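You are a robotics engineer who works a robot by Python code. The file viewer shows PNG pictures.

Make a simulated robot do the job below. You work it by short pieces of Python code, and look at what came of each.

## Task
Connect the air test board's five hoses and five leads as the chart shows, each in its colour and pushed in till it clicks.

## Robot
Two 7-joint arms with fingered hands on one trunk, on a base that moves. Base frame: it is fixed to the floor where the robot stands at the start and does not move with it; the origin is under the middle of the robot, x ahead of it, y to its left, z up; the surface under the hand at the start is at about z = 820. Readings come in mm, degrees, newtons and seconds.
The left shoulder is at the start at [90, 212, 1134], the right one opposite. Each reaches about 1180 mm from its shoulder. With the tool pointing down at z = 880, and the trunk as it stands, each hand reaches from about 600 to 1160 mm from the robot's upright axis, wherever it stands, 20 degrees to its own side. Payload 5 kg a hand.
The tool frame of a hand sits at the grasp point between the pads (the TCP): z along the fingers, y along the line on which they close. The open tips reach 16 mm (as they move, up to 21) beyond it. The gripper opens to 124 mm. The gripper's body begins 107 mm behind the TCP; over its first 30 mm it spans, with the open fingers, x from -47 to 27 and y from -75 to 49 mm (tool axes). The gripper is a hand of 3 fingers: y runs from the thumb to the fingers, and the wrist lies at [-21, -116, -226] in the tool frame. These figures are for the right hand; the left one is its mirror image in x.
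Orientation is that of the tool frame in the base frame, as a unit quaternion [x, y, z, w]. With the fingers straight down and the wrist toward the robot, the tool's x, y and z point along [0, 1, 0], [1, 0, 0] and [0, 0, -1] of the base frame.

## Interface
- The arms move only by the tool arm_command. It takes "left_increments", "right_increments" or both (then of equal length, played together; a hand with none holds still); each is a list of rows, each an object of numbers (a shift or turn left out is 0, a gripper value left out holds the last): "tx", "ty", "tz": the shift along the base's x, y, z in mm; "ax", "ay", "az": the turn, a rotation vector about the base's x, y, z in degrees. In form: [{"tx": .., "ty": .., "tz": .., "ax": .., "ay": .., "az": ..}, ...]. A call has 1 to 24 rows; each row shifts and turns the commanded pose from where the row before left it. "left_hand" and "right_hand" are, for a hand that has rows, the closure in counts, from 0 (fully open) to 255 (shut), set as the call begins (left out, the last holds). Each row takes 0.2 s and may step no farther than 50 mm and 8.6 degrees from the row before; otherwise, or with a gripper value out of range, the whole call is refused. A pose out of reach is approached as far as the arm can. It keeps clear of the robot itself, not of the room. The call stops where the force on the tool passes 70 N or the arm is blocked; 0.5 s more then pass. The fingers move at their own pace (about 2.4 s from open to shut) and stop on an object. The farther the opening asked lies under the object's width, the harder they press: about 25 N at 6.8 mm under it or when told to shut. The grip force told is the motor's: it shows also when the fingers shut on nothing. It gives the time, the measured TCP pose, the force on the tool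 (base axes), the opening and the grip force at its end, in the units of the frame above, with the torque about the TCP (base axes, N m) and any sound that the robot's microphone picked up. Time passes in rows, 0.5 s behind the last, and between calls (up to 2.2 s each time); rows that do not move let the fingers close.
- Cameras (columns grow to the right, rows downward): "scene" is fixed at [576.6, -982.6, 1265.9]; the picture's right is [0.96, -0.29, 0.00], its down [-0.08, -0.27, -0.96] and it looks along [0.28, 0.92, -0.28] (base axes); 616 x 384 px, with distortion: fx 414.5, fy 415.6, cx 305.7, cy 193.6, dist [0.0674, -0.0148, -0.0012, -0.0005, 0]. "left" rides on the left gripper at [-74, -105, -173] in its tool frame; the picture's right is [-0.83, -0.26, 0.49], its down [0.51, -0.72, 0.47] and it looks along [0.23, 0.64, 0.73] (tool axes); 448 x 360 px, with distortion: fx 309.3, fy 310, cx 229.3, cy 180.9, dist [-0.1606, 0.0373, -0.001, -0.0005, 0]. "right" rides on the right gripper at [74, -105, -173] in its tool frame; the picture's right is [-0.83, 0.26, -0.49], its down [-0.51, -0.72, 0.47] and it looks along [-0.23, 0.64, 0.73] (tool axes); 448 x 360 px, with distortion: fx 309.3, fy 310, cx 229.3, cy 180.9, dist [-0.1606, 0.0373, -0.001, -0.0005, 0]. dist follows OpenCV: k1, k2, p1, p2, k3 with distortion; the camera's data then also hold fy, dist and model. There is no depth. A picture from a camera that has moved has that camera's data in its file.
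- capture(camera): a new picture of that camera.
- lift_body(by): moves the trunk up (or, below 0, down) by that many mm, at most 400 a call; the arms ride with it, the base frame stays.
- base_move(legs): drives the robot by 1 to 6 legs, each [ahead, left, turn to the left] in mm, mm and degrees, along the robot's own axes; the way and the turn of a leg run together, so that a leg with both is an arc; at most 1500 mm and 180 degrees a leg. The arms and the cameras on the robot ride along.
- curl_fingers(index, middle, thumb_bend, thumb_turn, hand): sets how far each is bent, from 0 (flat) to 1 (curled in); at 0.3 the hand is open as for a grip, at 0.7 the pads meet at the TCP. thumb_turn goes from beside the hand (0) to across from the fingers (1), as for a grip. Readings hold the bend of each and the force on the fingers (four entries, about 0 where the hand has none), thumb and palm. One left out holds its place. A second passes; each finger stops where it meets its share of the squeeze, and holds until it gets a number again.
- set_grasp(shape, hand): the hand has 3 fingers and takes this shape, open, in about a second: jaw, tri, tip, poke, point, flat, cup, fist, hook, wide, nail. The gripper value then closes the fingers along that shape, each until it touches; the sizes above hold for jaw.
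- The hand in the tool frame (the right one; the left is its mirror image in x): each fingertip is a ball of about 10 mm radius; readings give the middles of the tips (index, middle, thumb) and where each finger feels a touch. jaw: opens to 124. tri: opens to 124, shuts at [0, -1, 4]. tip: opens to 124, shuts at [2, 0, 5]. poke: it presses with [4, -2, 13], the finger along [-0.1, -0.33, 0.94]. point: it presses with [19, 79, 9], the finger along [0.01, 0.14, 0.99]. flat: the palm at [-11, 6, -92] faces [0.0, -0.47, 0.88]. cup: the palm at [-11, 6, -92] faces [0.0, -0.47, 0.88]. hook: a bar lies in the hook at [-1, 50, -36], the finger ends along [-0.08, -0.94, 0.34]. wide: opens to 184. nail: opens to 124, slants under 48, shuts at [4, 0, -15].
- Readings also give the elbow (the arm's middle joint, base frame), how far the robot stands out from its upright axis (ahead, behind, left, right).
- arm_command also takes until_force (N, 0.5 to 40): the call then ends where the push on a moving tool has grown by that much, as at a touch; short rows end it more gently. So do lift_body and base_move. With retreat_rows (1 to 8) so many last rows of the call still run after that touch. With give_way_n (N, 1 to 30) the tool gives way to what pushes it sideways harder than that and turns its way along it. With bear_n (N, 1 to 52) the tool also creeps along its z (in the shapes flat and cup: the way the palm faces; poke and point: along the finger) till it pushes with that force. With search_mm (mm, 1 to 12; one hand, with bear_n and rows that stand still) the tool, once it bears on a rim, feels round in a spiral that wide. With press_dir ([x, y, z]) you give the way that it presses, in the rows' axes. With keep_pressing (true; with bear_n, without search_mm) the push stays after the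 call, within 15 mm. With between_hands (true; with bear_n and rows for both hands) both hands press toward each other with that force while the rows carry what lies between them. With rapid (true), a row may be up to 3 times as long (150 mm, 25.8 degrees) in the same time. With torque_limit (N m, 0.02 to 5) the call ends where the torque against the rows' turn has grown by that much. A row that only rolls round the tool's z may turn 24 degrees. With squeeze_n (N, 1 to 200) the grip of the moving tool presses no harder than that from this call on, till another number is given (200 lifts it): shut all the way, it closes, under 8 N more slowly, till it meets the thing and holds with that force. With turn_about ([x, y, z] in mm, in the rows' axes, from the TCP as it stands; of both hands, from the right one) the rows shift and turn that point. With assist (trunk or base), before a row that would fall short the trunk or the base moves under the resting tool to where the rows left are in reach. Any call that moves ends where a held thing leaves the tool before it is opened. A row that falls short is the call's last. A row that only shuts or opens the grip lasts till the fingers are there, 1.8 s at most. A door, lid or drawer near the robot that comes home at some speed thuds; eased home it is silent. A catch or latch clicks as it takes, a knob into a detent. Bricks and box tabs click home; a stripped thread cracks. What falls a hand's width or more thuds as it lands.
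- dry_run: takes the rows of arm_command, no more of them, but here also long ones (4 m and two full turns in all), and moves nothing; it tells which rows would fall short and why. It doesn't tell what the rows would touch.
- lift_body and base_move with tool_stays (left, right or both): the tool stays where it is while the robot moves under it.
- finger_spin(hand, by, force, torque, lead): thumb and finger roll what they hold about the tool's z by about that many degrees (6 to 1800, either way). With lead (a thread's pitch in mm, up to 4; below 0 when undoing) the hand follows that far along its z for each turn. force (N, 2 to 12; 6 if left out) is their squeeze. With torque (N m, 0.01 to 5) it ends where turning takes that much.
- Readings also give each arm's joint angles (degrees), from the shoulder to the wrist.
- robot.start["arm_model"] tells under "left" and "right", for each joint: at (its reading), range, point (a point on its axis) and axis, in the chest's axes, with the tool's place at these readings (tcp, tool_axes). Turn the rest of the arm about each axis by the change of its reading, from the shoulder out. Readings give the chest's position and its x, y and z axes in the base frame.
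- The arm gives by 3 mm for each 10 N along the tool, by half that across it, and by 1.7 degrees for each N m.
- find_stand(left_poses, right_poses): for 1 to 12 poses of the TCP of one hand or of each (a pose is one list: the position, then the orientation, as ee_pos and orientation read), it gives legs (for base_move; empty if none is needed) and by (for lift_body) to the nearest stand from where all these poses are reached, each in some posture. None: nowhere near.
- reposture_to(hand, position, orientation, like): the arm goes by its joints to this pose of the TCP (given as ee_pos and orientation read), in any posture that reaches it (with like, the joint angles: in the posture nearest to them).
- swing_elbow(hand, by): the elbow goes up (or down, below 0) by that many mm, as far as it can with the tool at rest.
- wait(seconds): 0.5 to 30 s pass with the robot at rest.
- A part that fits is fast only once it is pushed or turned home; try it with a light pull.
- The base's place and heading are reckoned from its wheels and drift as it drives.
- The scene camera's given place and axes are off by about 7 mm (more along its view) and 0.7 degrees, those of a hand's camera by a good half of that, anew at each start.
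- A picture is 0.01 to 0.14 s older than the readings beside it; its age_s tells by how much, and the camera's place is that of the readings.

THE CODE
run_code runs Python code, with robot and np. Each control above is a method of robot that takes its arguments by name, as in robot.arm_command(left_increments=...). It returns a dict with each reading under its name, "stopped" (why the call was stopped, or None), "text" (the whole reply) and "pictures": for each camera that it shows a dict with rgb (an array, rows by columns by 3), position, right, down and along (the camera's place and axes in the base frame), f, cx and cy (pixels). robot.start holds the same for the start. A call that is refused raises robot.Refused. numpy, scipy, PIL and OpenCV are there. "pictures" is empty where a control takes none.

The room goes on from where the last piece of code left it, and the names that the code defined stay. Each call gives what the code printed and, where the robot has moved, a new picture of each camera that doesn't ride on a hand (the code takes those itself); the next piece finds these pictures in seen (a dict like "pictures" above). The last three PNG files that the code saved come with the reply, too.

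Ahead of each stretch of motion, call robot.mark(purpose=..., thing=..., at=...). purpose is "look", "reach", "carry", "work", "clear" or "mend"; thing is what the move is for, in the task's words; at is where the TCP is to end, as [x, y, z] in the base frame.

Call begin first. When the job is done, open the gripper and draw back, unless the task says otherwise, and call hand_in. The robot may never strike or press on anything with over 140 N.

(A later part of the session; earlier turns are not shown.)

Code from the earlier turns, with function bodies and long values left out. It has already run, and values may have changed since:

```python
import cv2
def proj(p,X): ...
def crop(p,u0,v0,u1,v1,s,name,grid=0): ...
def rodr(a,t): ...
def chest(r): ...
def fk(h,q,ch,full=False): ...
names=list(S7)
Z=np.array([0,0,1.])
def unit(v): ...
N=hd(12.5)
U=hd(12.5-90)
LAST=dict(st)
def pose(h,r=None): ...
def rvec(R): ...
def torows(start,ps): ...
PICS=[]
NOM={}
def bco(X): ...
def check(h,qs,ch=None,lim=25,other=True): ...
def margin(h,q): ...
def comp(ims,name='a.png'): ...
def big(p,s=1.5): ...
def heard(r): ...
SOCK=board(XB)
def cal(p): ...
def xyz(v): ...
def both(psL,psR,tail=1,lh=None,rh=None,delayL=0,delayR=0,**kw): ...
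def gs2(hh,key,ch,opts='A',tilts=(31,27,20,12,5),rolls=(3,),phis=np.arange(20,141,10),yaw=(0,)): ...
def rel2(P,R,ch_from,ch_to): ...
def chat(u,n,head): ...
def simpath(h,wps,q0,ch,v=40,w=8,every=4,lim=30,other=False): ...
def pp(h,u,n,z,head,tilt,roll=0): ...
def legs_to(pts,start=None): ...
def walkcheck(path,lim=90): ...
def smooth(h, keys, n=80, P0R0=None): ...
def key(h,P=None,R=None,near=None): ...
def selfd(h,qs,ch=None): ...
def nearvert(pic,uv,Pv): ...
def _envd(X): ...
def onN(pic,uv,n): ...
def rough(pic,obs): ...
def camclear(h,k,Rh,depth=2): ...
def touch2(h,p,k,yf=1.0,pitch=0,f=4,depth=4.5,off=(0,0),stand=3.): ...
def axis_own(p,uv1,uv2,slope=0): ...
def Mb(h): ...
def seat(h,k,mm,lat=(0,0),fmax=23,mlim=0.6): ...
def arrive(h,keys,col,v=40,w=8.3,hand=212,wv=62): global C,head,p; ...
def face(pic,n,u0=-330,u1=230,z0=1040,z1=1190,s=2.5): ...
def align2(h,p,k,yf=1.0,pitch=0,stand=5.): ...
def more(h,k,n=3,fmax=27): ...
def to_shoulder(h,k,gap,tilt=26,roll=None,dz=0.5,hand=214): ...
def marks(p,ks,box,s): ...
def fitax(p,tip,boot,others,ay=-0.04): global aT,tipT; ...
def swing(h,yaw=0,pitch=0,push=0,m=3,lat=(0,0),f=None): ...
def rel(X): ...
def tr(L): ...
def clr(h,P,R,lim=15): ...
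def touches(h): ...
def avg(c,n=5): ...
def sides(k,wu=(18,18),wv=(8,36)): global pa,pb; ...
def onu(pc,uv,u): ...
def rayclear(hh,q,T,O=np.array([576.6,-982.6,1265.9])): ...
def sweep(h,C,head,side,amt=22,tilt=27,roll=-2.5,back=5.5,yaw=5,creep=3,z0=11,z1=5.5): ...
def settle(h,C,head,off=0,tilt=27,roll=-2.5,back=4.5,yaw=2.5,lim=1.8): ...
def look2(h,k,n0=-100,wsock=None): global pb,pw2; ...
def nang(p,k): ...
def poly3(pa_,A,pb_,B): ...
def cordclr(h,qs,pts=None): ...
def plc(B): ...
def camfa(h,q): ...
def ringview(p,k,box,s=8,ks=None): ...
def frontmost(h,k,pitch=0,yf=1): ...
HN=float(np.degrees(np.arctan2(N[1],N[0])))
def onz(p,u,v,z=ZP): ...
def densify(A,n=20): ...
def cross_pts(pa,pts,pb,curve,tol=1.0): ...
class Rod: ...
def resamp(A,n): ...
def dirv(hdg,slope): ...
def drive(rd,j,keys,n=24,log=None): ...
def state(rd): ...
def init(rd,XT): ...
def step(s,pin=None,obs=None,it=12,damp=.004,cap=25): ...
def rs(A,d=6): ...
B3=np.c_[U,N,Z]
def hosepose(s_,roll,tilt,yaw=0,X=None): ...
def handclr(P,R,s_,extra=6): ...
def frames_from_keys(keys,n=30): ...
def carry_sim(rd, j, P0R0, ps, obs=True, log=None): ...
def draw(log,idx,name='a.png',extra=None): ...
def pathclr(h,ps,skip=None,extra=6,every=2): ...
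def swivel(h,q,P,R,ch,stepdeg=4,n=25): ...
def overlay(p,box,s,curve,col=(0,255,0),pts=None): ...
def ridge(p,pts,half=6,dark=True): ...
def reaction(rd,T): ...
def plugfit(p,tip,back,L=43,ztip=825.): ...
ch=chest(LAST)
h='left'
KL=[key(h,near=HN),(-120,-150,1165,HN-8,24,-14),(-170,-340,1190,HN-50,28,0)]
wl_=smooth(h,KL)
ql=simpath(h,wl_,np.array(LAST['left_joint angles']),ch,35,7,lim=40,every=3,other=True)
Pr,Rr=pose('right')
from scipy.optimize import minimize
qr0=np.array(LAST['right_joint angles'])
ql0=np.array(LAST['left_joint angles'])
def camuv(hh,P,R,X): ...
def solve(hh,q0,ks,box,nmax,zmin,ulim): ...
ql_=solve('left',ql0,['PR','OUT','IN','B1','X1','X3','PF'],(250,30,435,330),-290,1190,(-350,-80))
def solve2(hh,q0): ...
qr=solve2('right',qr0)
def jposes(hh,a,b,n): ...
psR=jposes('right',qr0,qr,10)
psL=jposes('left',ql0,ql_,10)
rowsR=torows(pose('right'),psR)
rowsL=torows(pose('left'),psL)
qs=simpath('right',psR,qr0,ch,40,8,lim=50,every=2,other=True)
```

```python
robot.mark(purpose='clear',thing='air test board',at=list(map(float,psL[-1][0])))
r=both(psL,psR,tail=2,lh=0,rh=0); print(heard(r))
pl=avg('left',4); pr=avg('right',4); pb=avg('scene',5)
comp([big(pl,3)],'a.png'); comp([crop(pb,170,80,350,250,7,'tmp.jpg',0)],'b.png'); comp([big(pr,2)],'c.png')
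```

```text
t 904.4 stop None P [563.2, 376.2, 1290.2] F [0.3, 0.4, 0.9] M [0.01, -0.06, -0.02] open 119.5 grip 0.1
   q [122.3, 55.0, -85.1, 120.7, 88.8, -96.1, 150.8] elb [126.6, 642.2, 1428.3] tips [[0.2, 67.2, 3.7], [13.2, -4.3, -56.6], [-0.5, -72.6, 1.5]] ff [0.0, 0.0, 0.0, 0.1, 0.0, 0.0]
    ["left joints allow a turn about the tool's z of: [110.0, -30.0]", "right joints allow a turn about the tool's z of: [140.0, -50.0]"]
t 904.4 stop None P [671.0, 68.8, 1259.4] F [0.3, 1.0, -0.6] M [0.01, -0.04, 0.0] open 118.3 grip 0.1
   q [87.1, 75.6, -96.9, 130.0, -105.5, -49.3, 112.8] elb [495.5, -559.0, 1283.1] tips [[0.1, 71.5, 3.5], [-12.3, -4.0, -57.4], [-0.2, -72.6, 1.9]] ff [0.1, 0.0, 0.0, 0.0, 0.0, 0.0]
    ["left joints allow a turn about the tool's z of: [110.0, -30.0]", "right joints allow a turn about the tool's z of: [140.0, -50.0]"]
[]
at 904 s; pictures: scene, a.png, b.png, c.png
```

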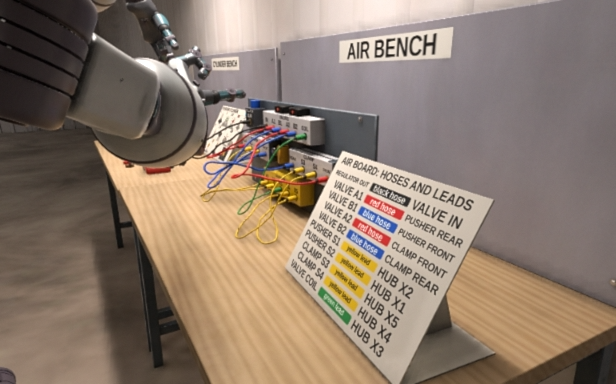

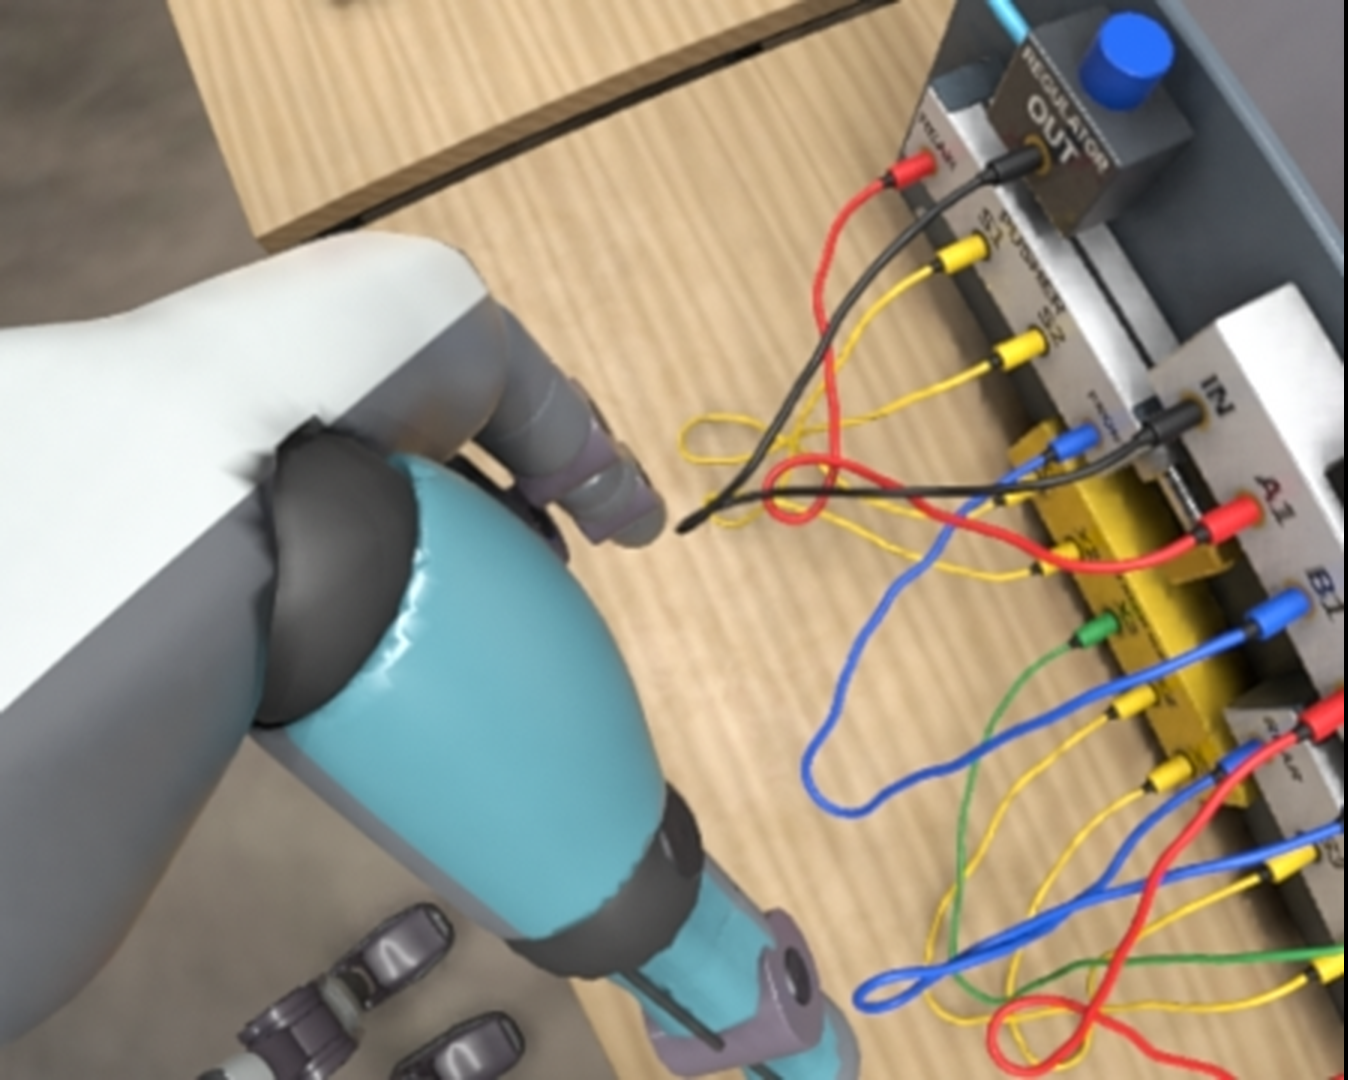

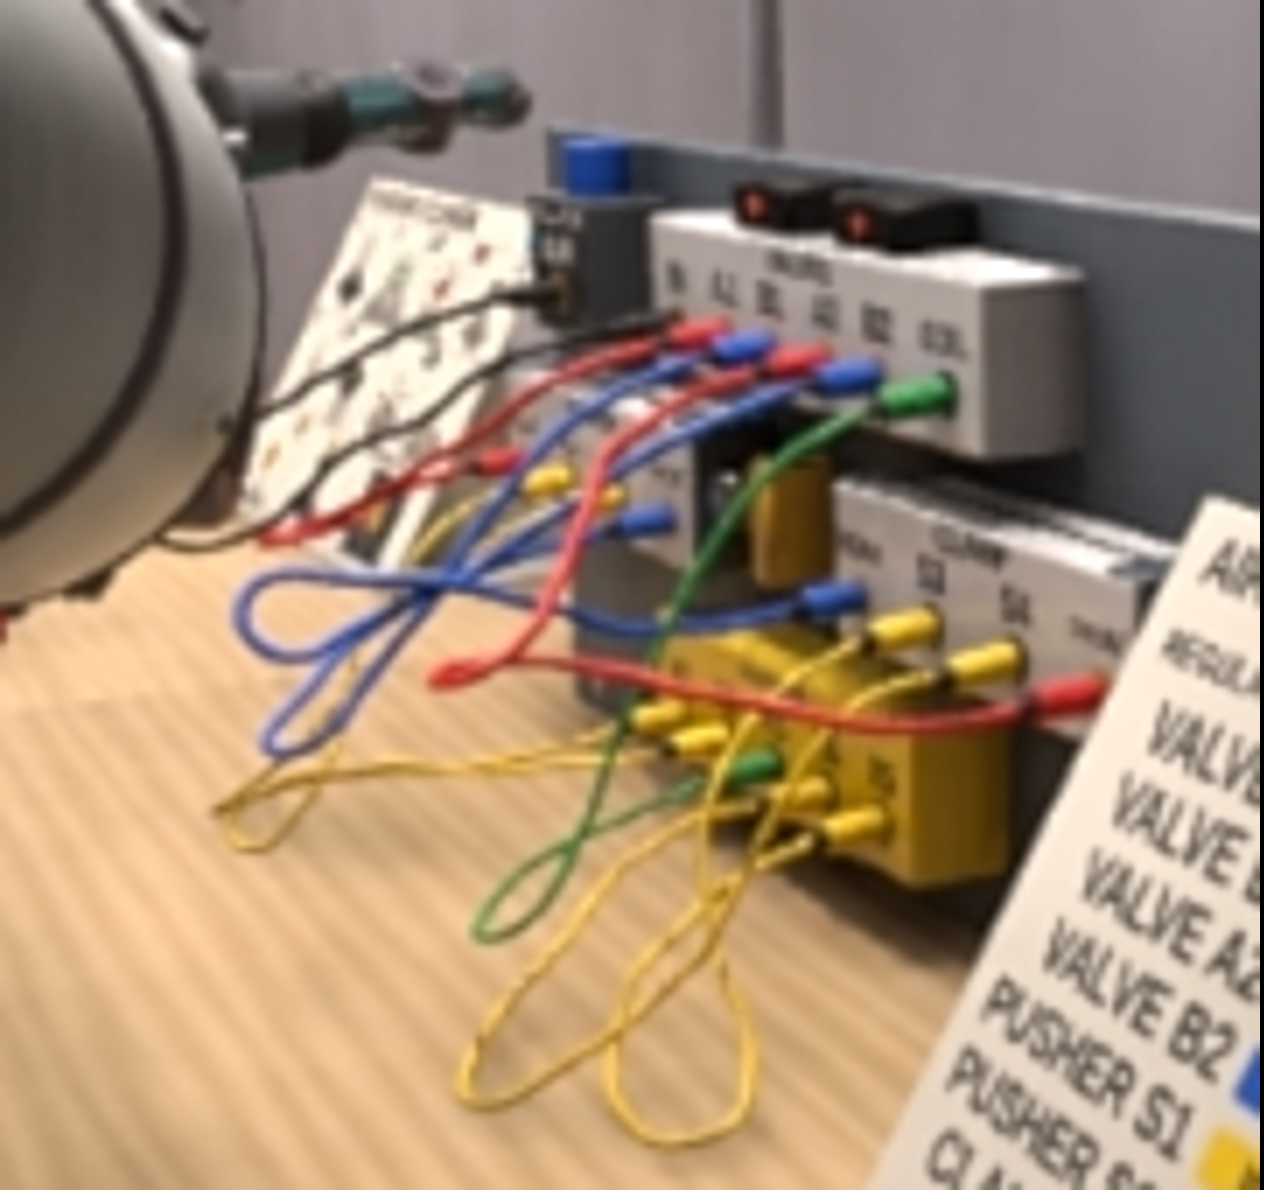

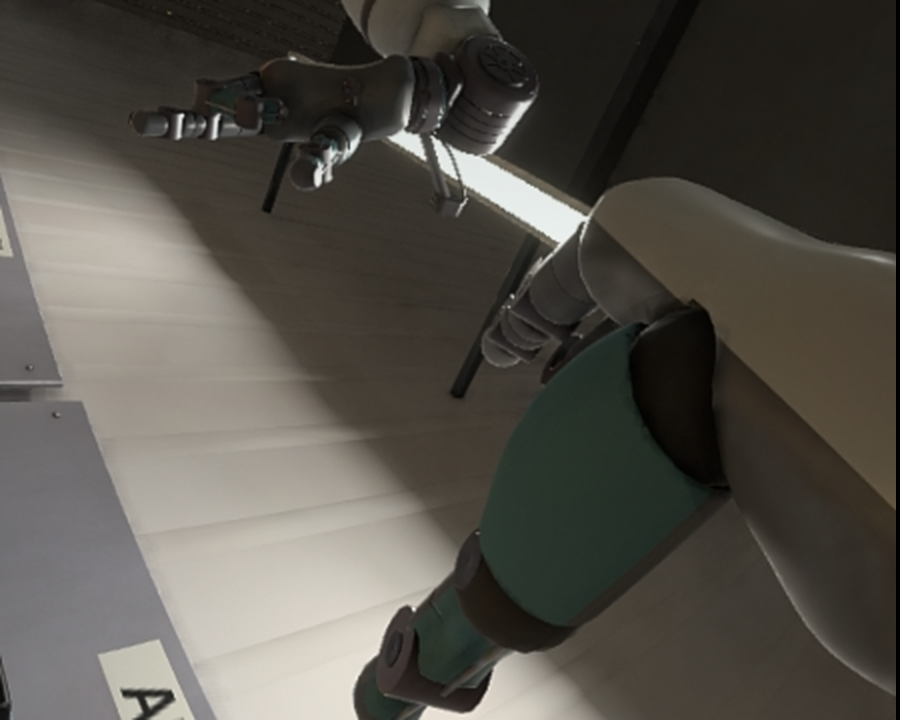

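```python
tiles=[]
prw=[x for x in PICS if x['cam']=='right' and x.get('tag')=='avg'][-2]
for k_ in names:
    best=None
    for src in(pl,prw,pb):
        uv=proj(cal(src),[SOCK[k_],SOCK[k_]-28*N]); H_,W_=src['rgb'].shape[:2]; L_=np.linalg.norm(uv[0]-uv[1])
        if (uv>6).all() and (uv[:,0]<W_-6).all() and (uv[:,1]<H_-4).all() and not(src is prw and k_ in('CF','X2')) and (best is None or L_>best[0]): best=(L_,src,uv)
    L_,src,uv=best; c=uv.mean(0); w=int(max(L_*1.1,10)); im=cv2.resize(cv2.getRectSubPix(src['rgb'],(2*w,2*w),tuple(map(float,c))),(260,260),interpolation=cv2.INTER_CUBIC)
    im=np.ascontiguousarray(np.clip(255*(im/255.)**.8,0,255).astype(np.uint8)); cv2.putText(im,k_+' '+src['cam'],(4,18),0,.6,(255,0,255),2); tiles.append(im)
comp([np.vstack([np.hstack(tiles[i:i+5]) for i in range(0,20,5)])],'a.png')
s0=robot.start['pictures']['scene']; comp([np.vstack([big(s0,2),big(pb,2)])],'b.png')
```

```text
at 904 s; pictures: a.png, b.png
```

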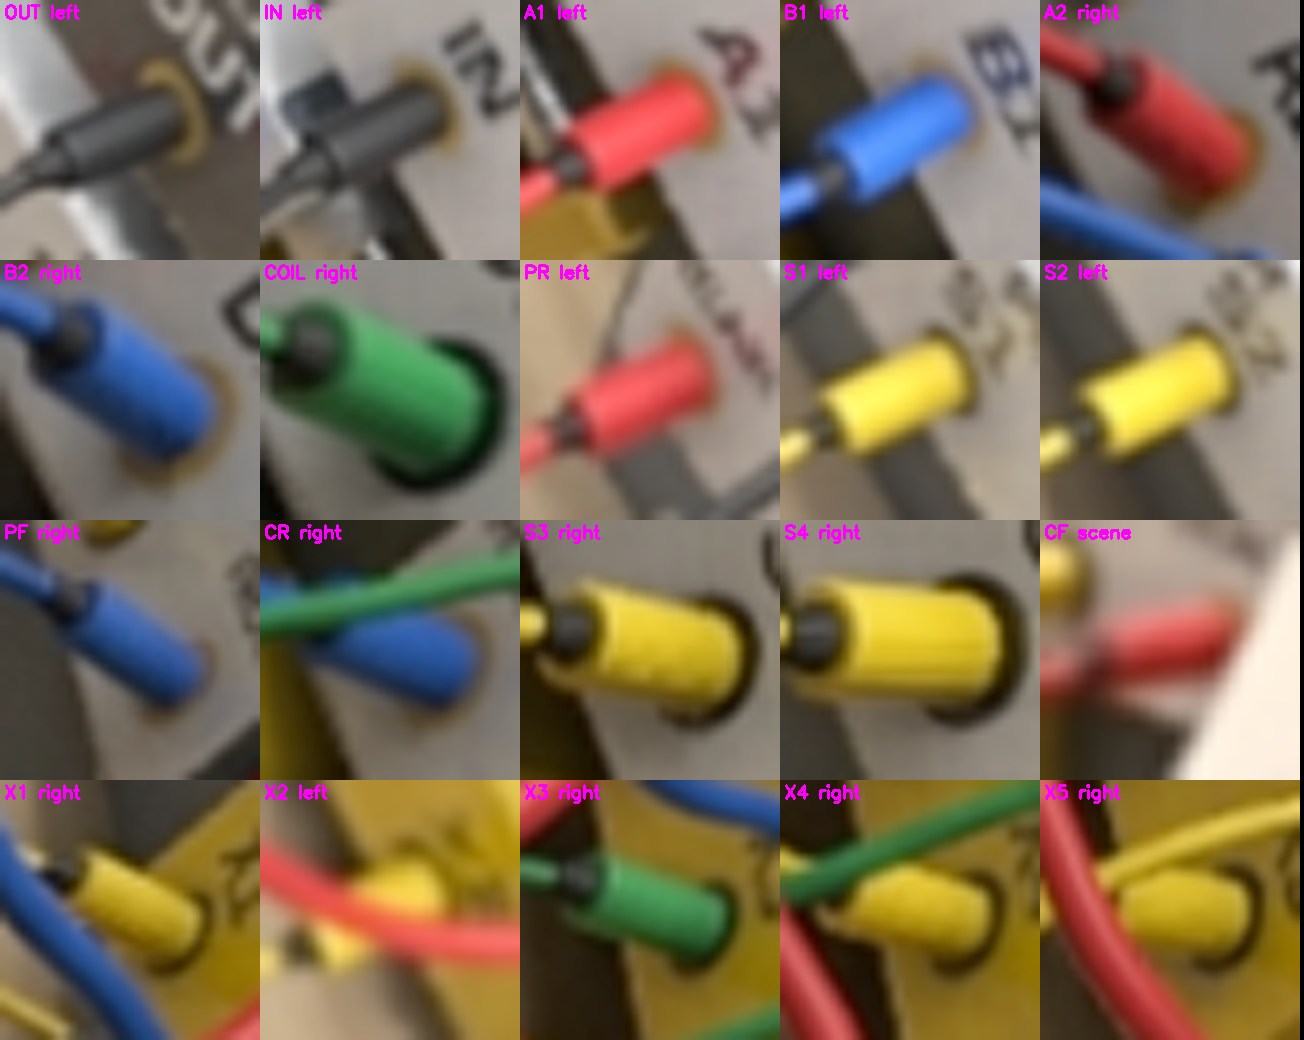

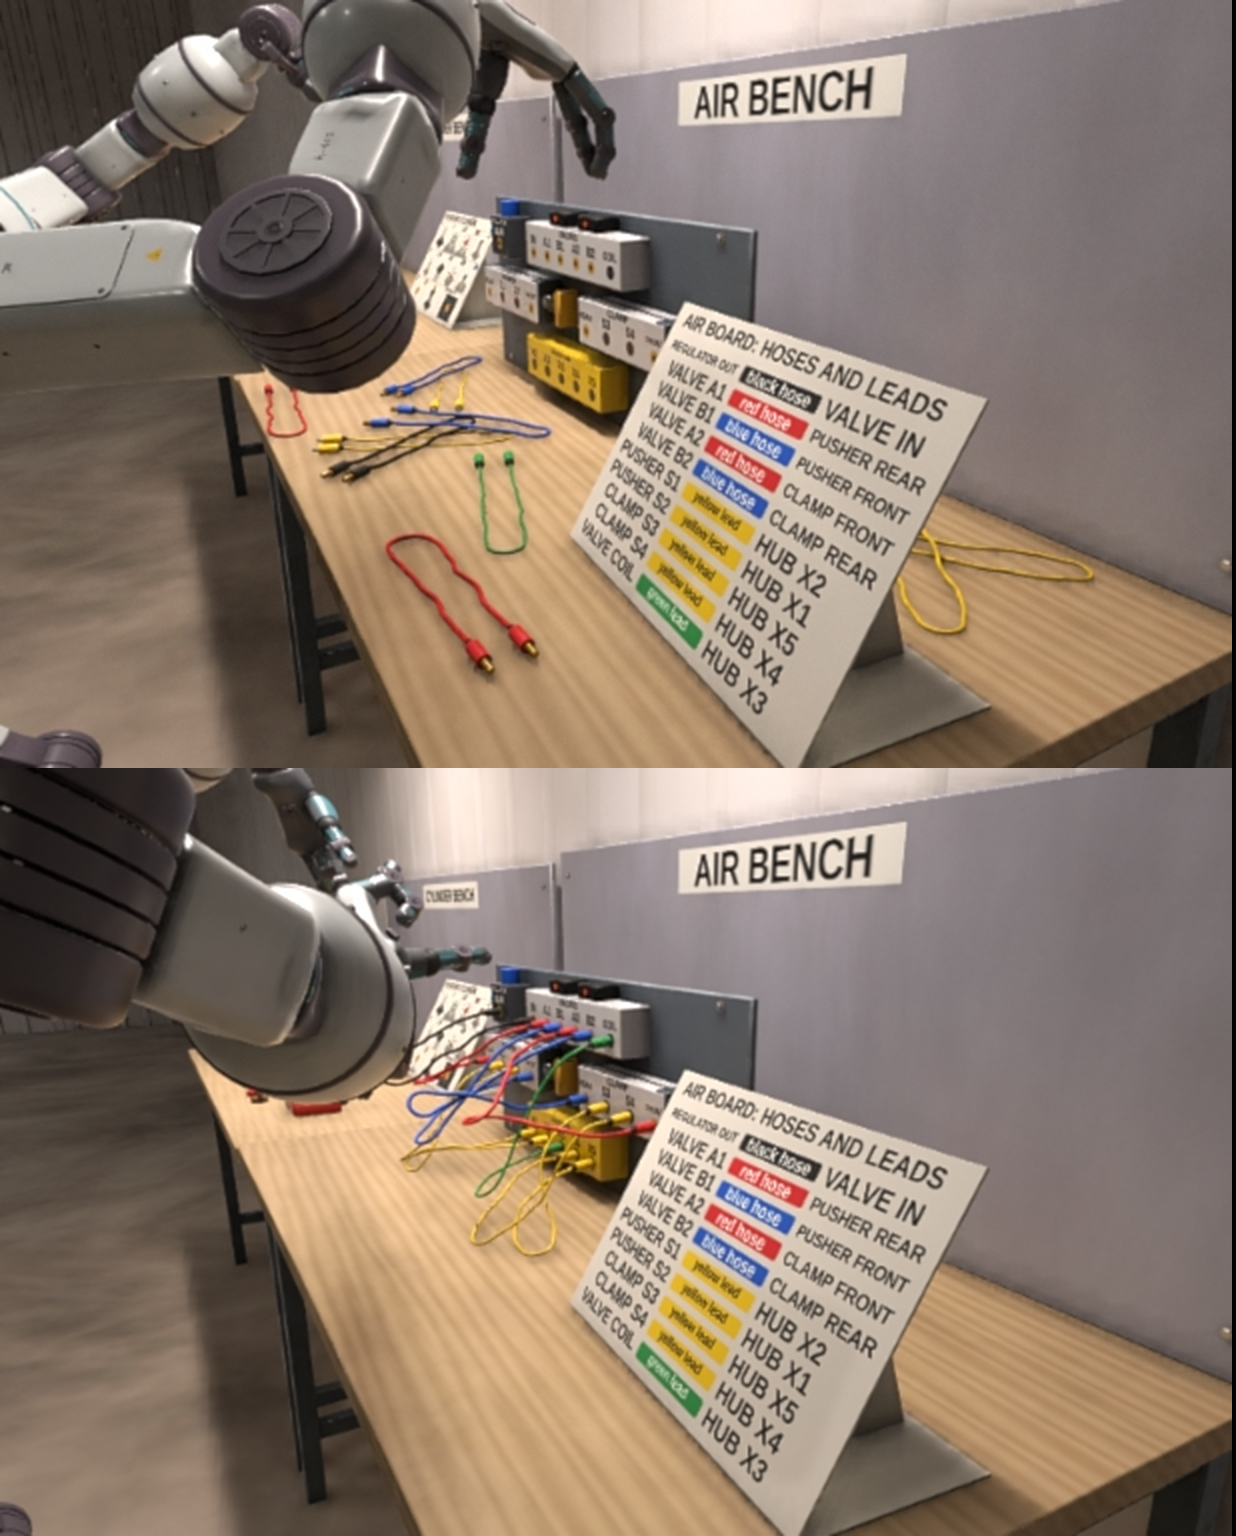

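Request:
hand_in()

```text
Handed in.
```

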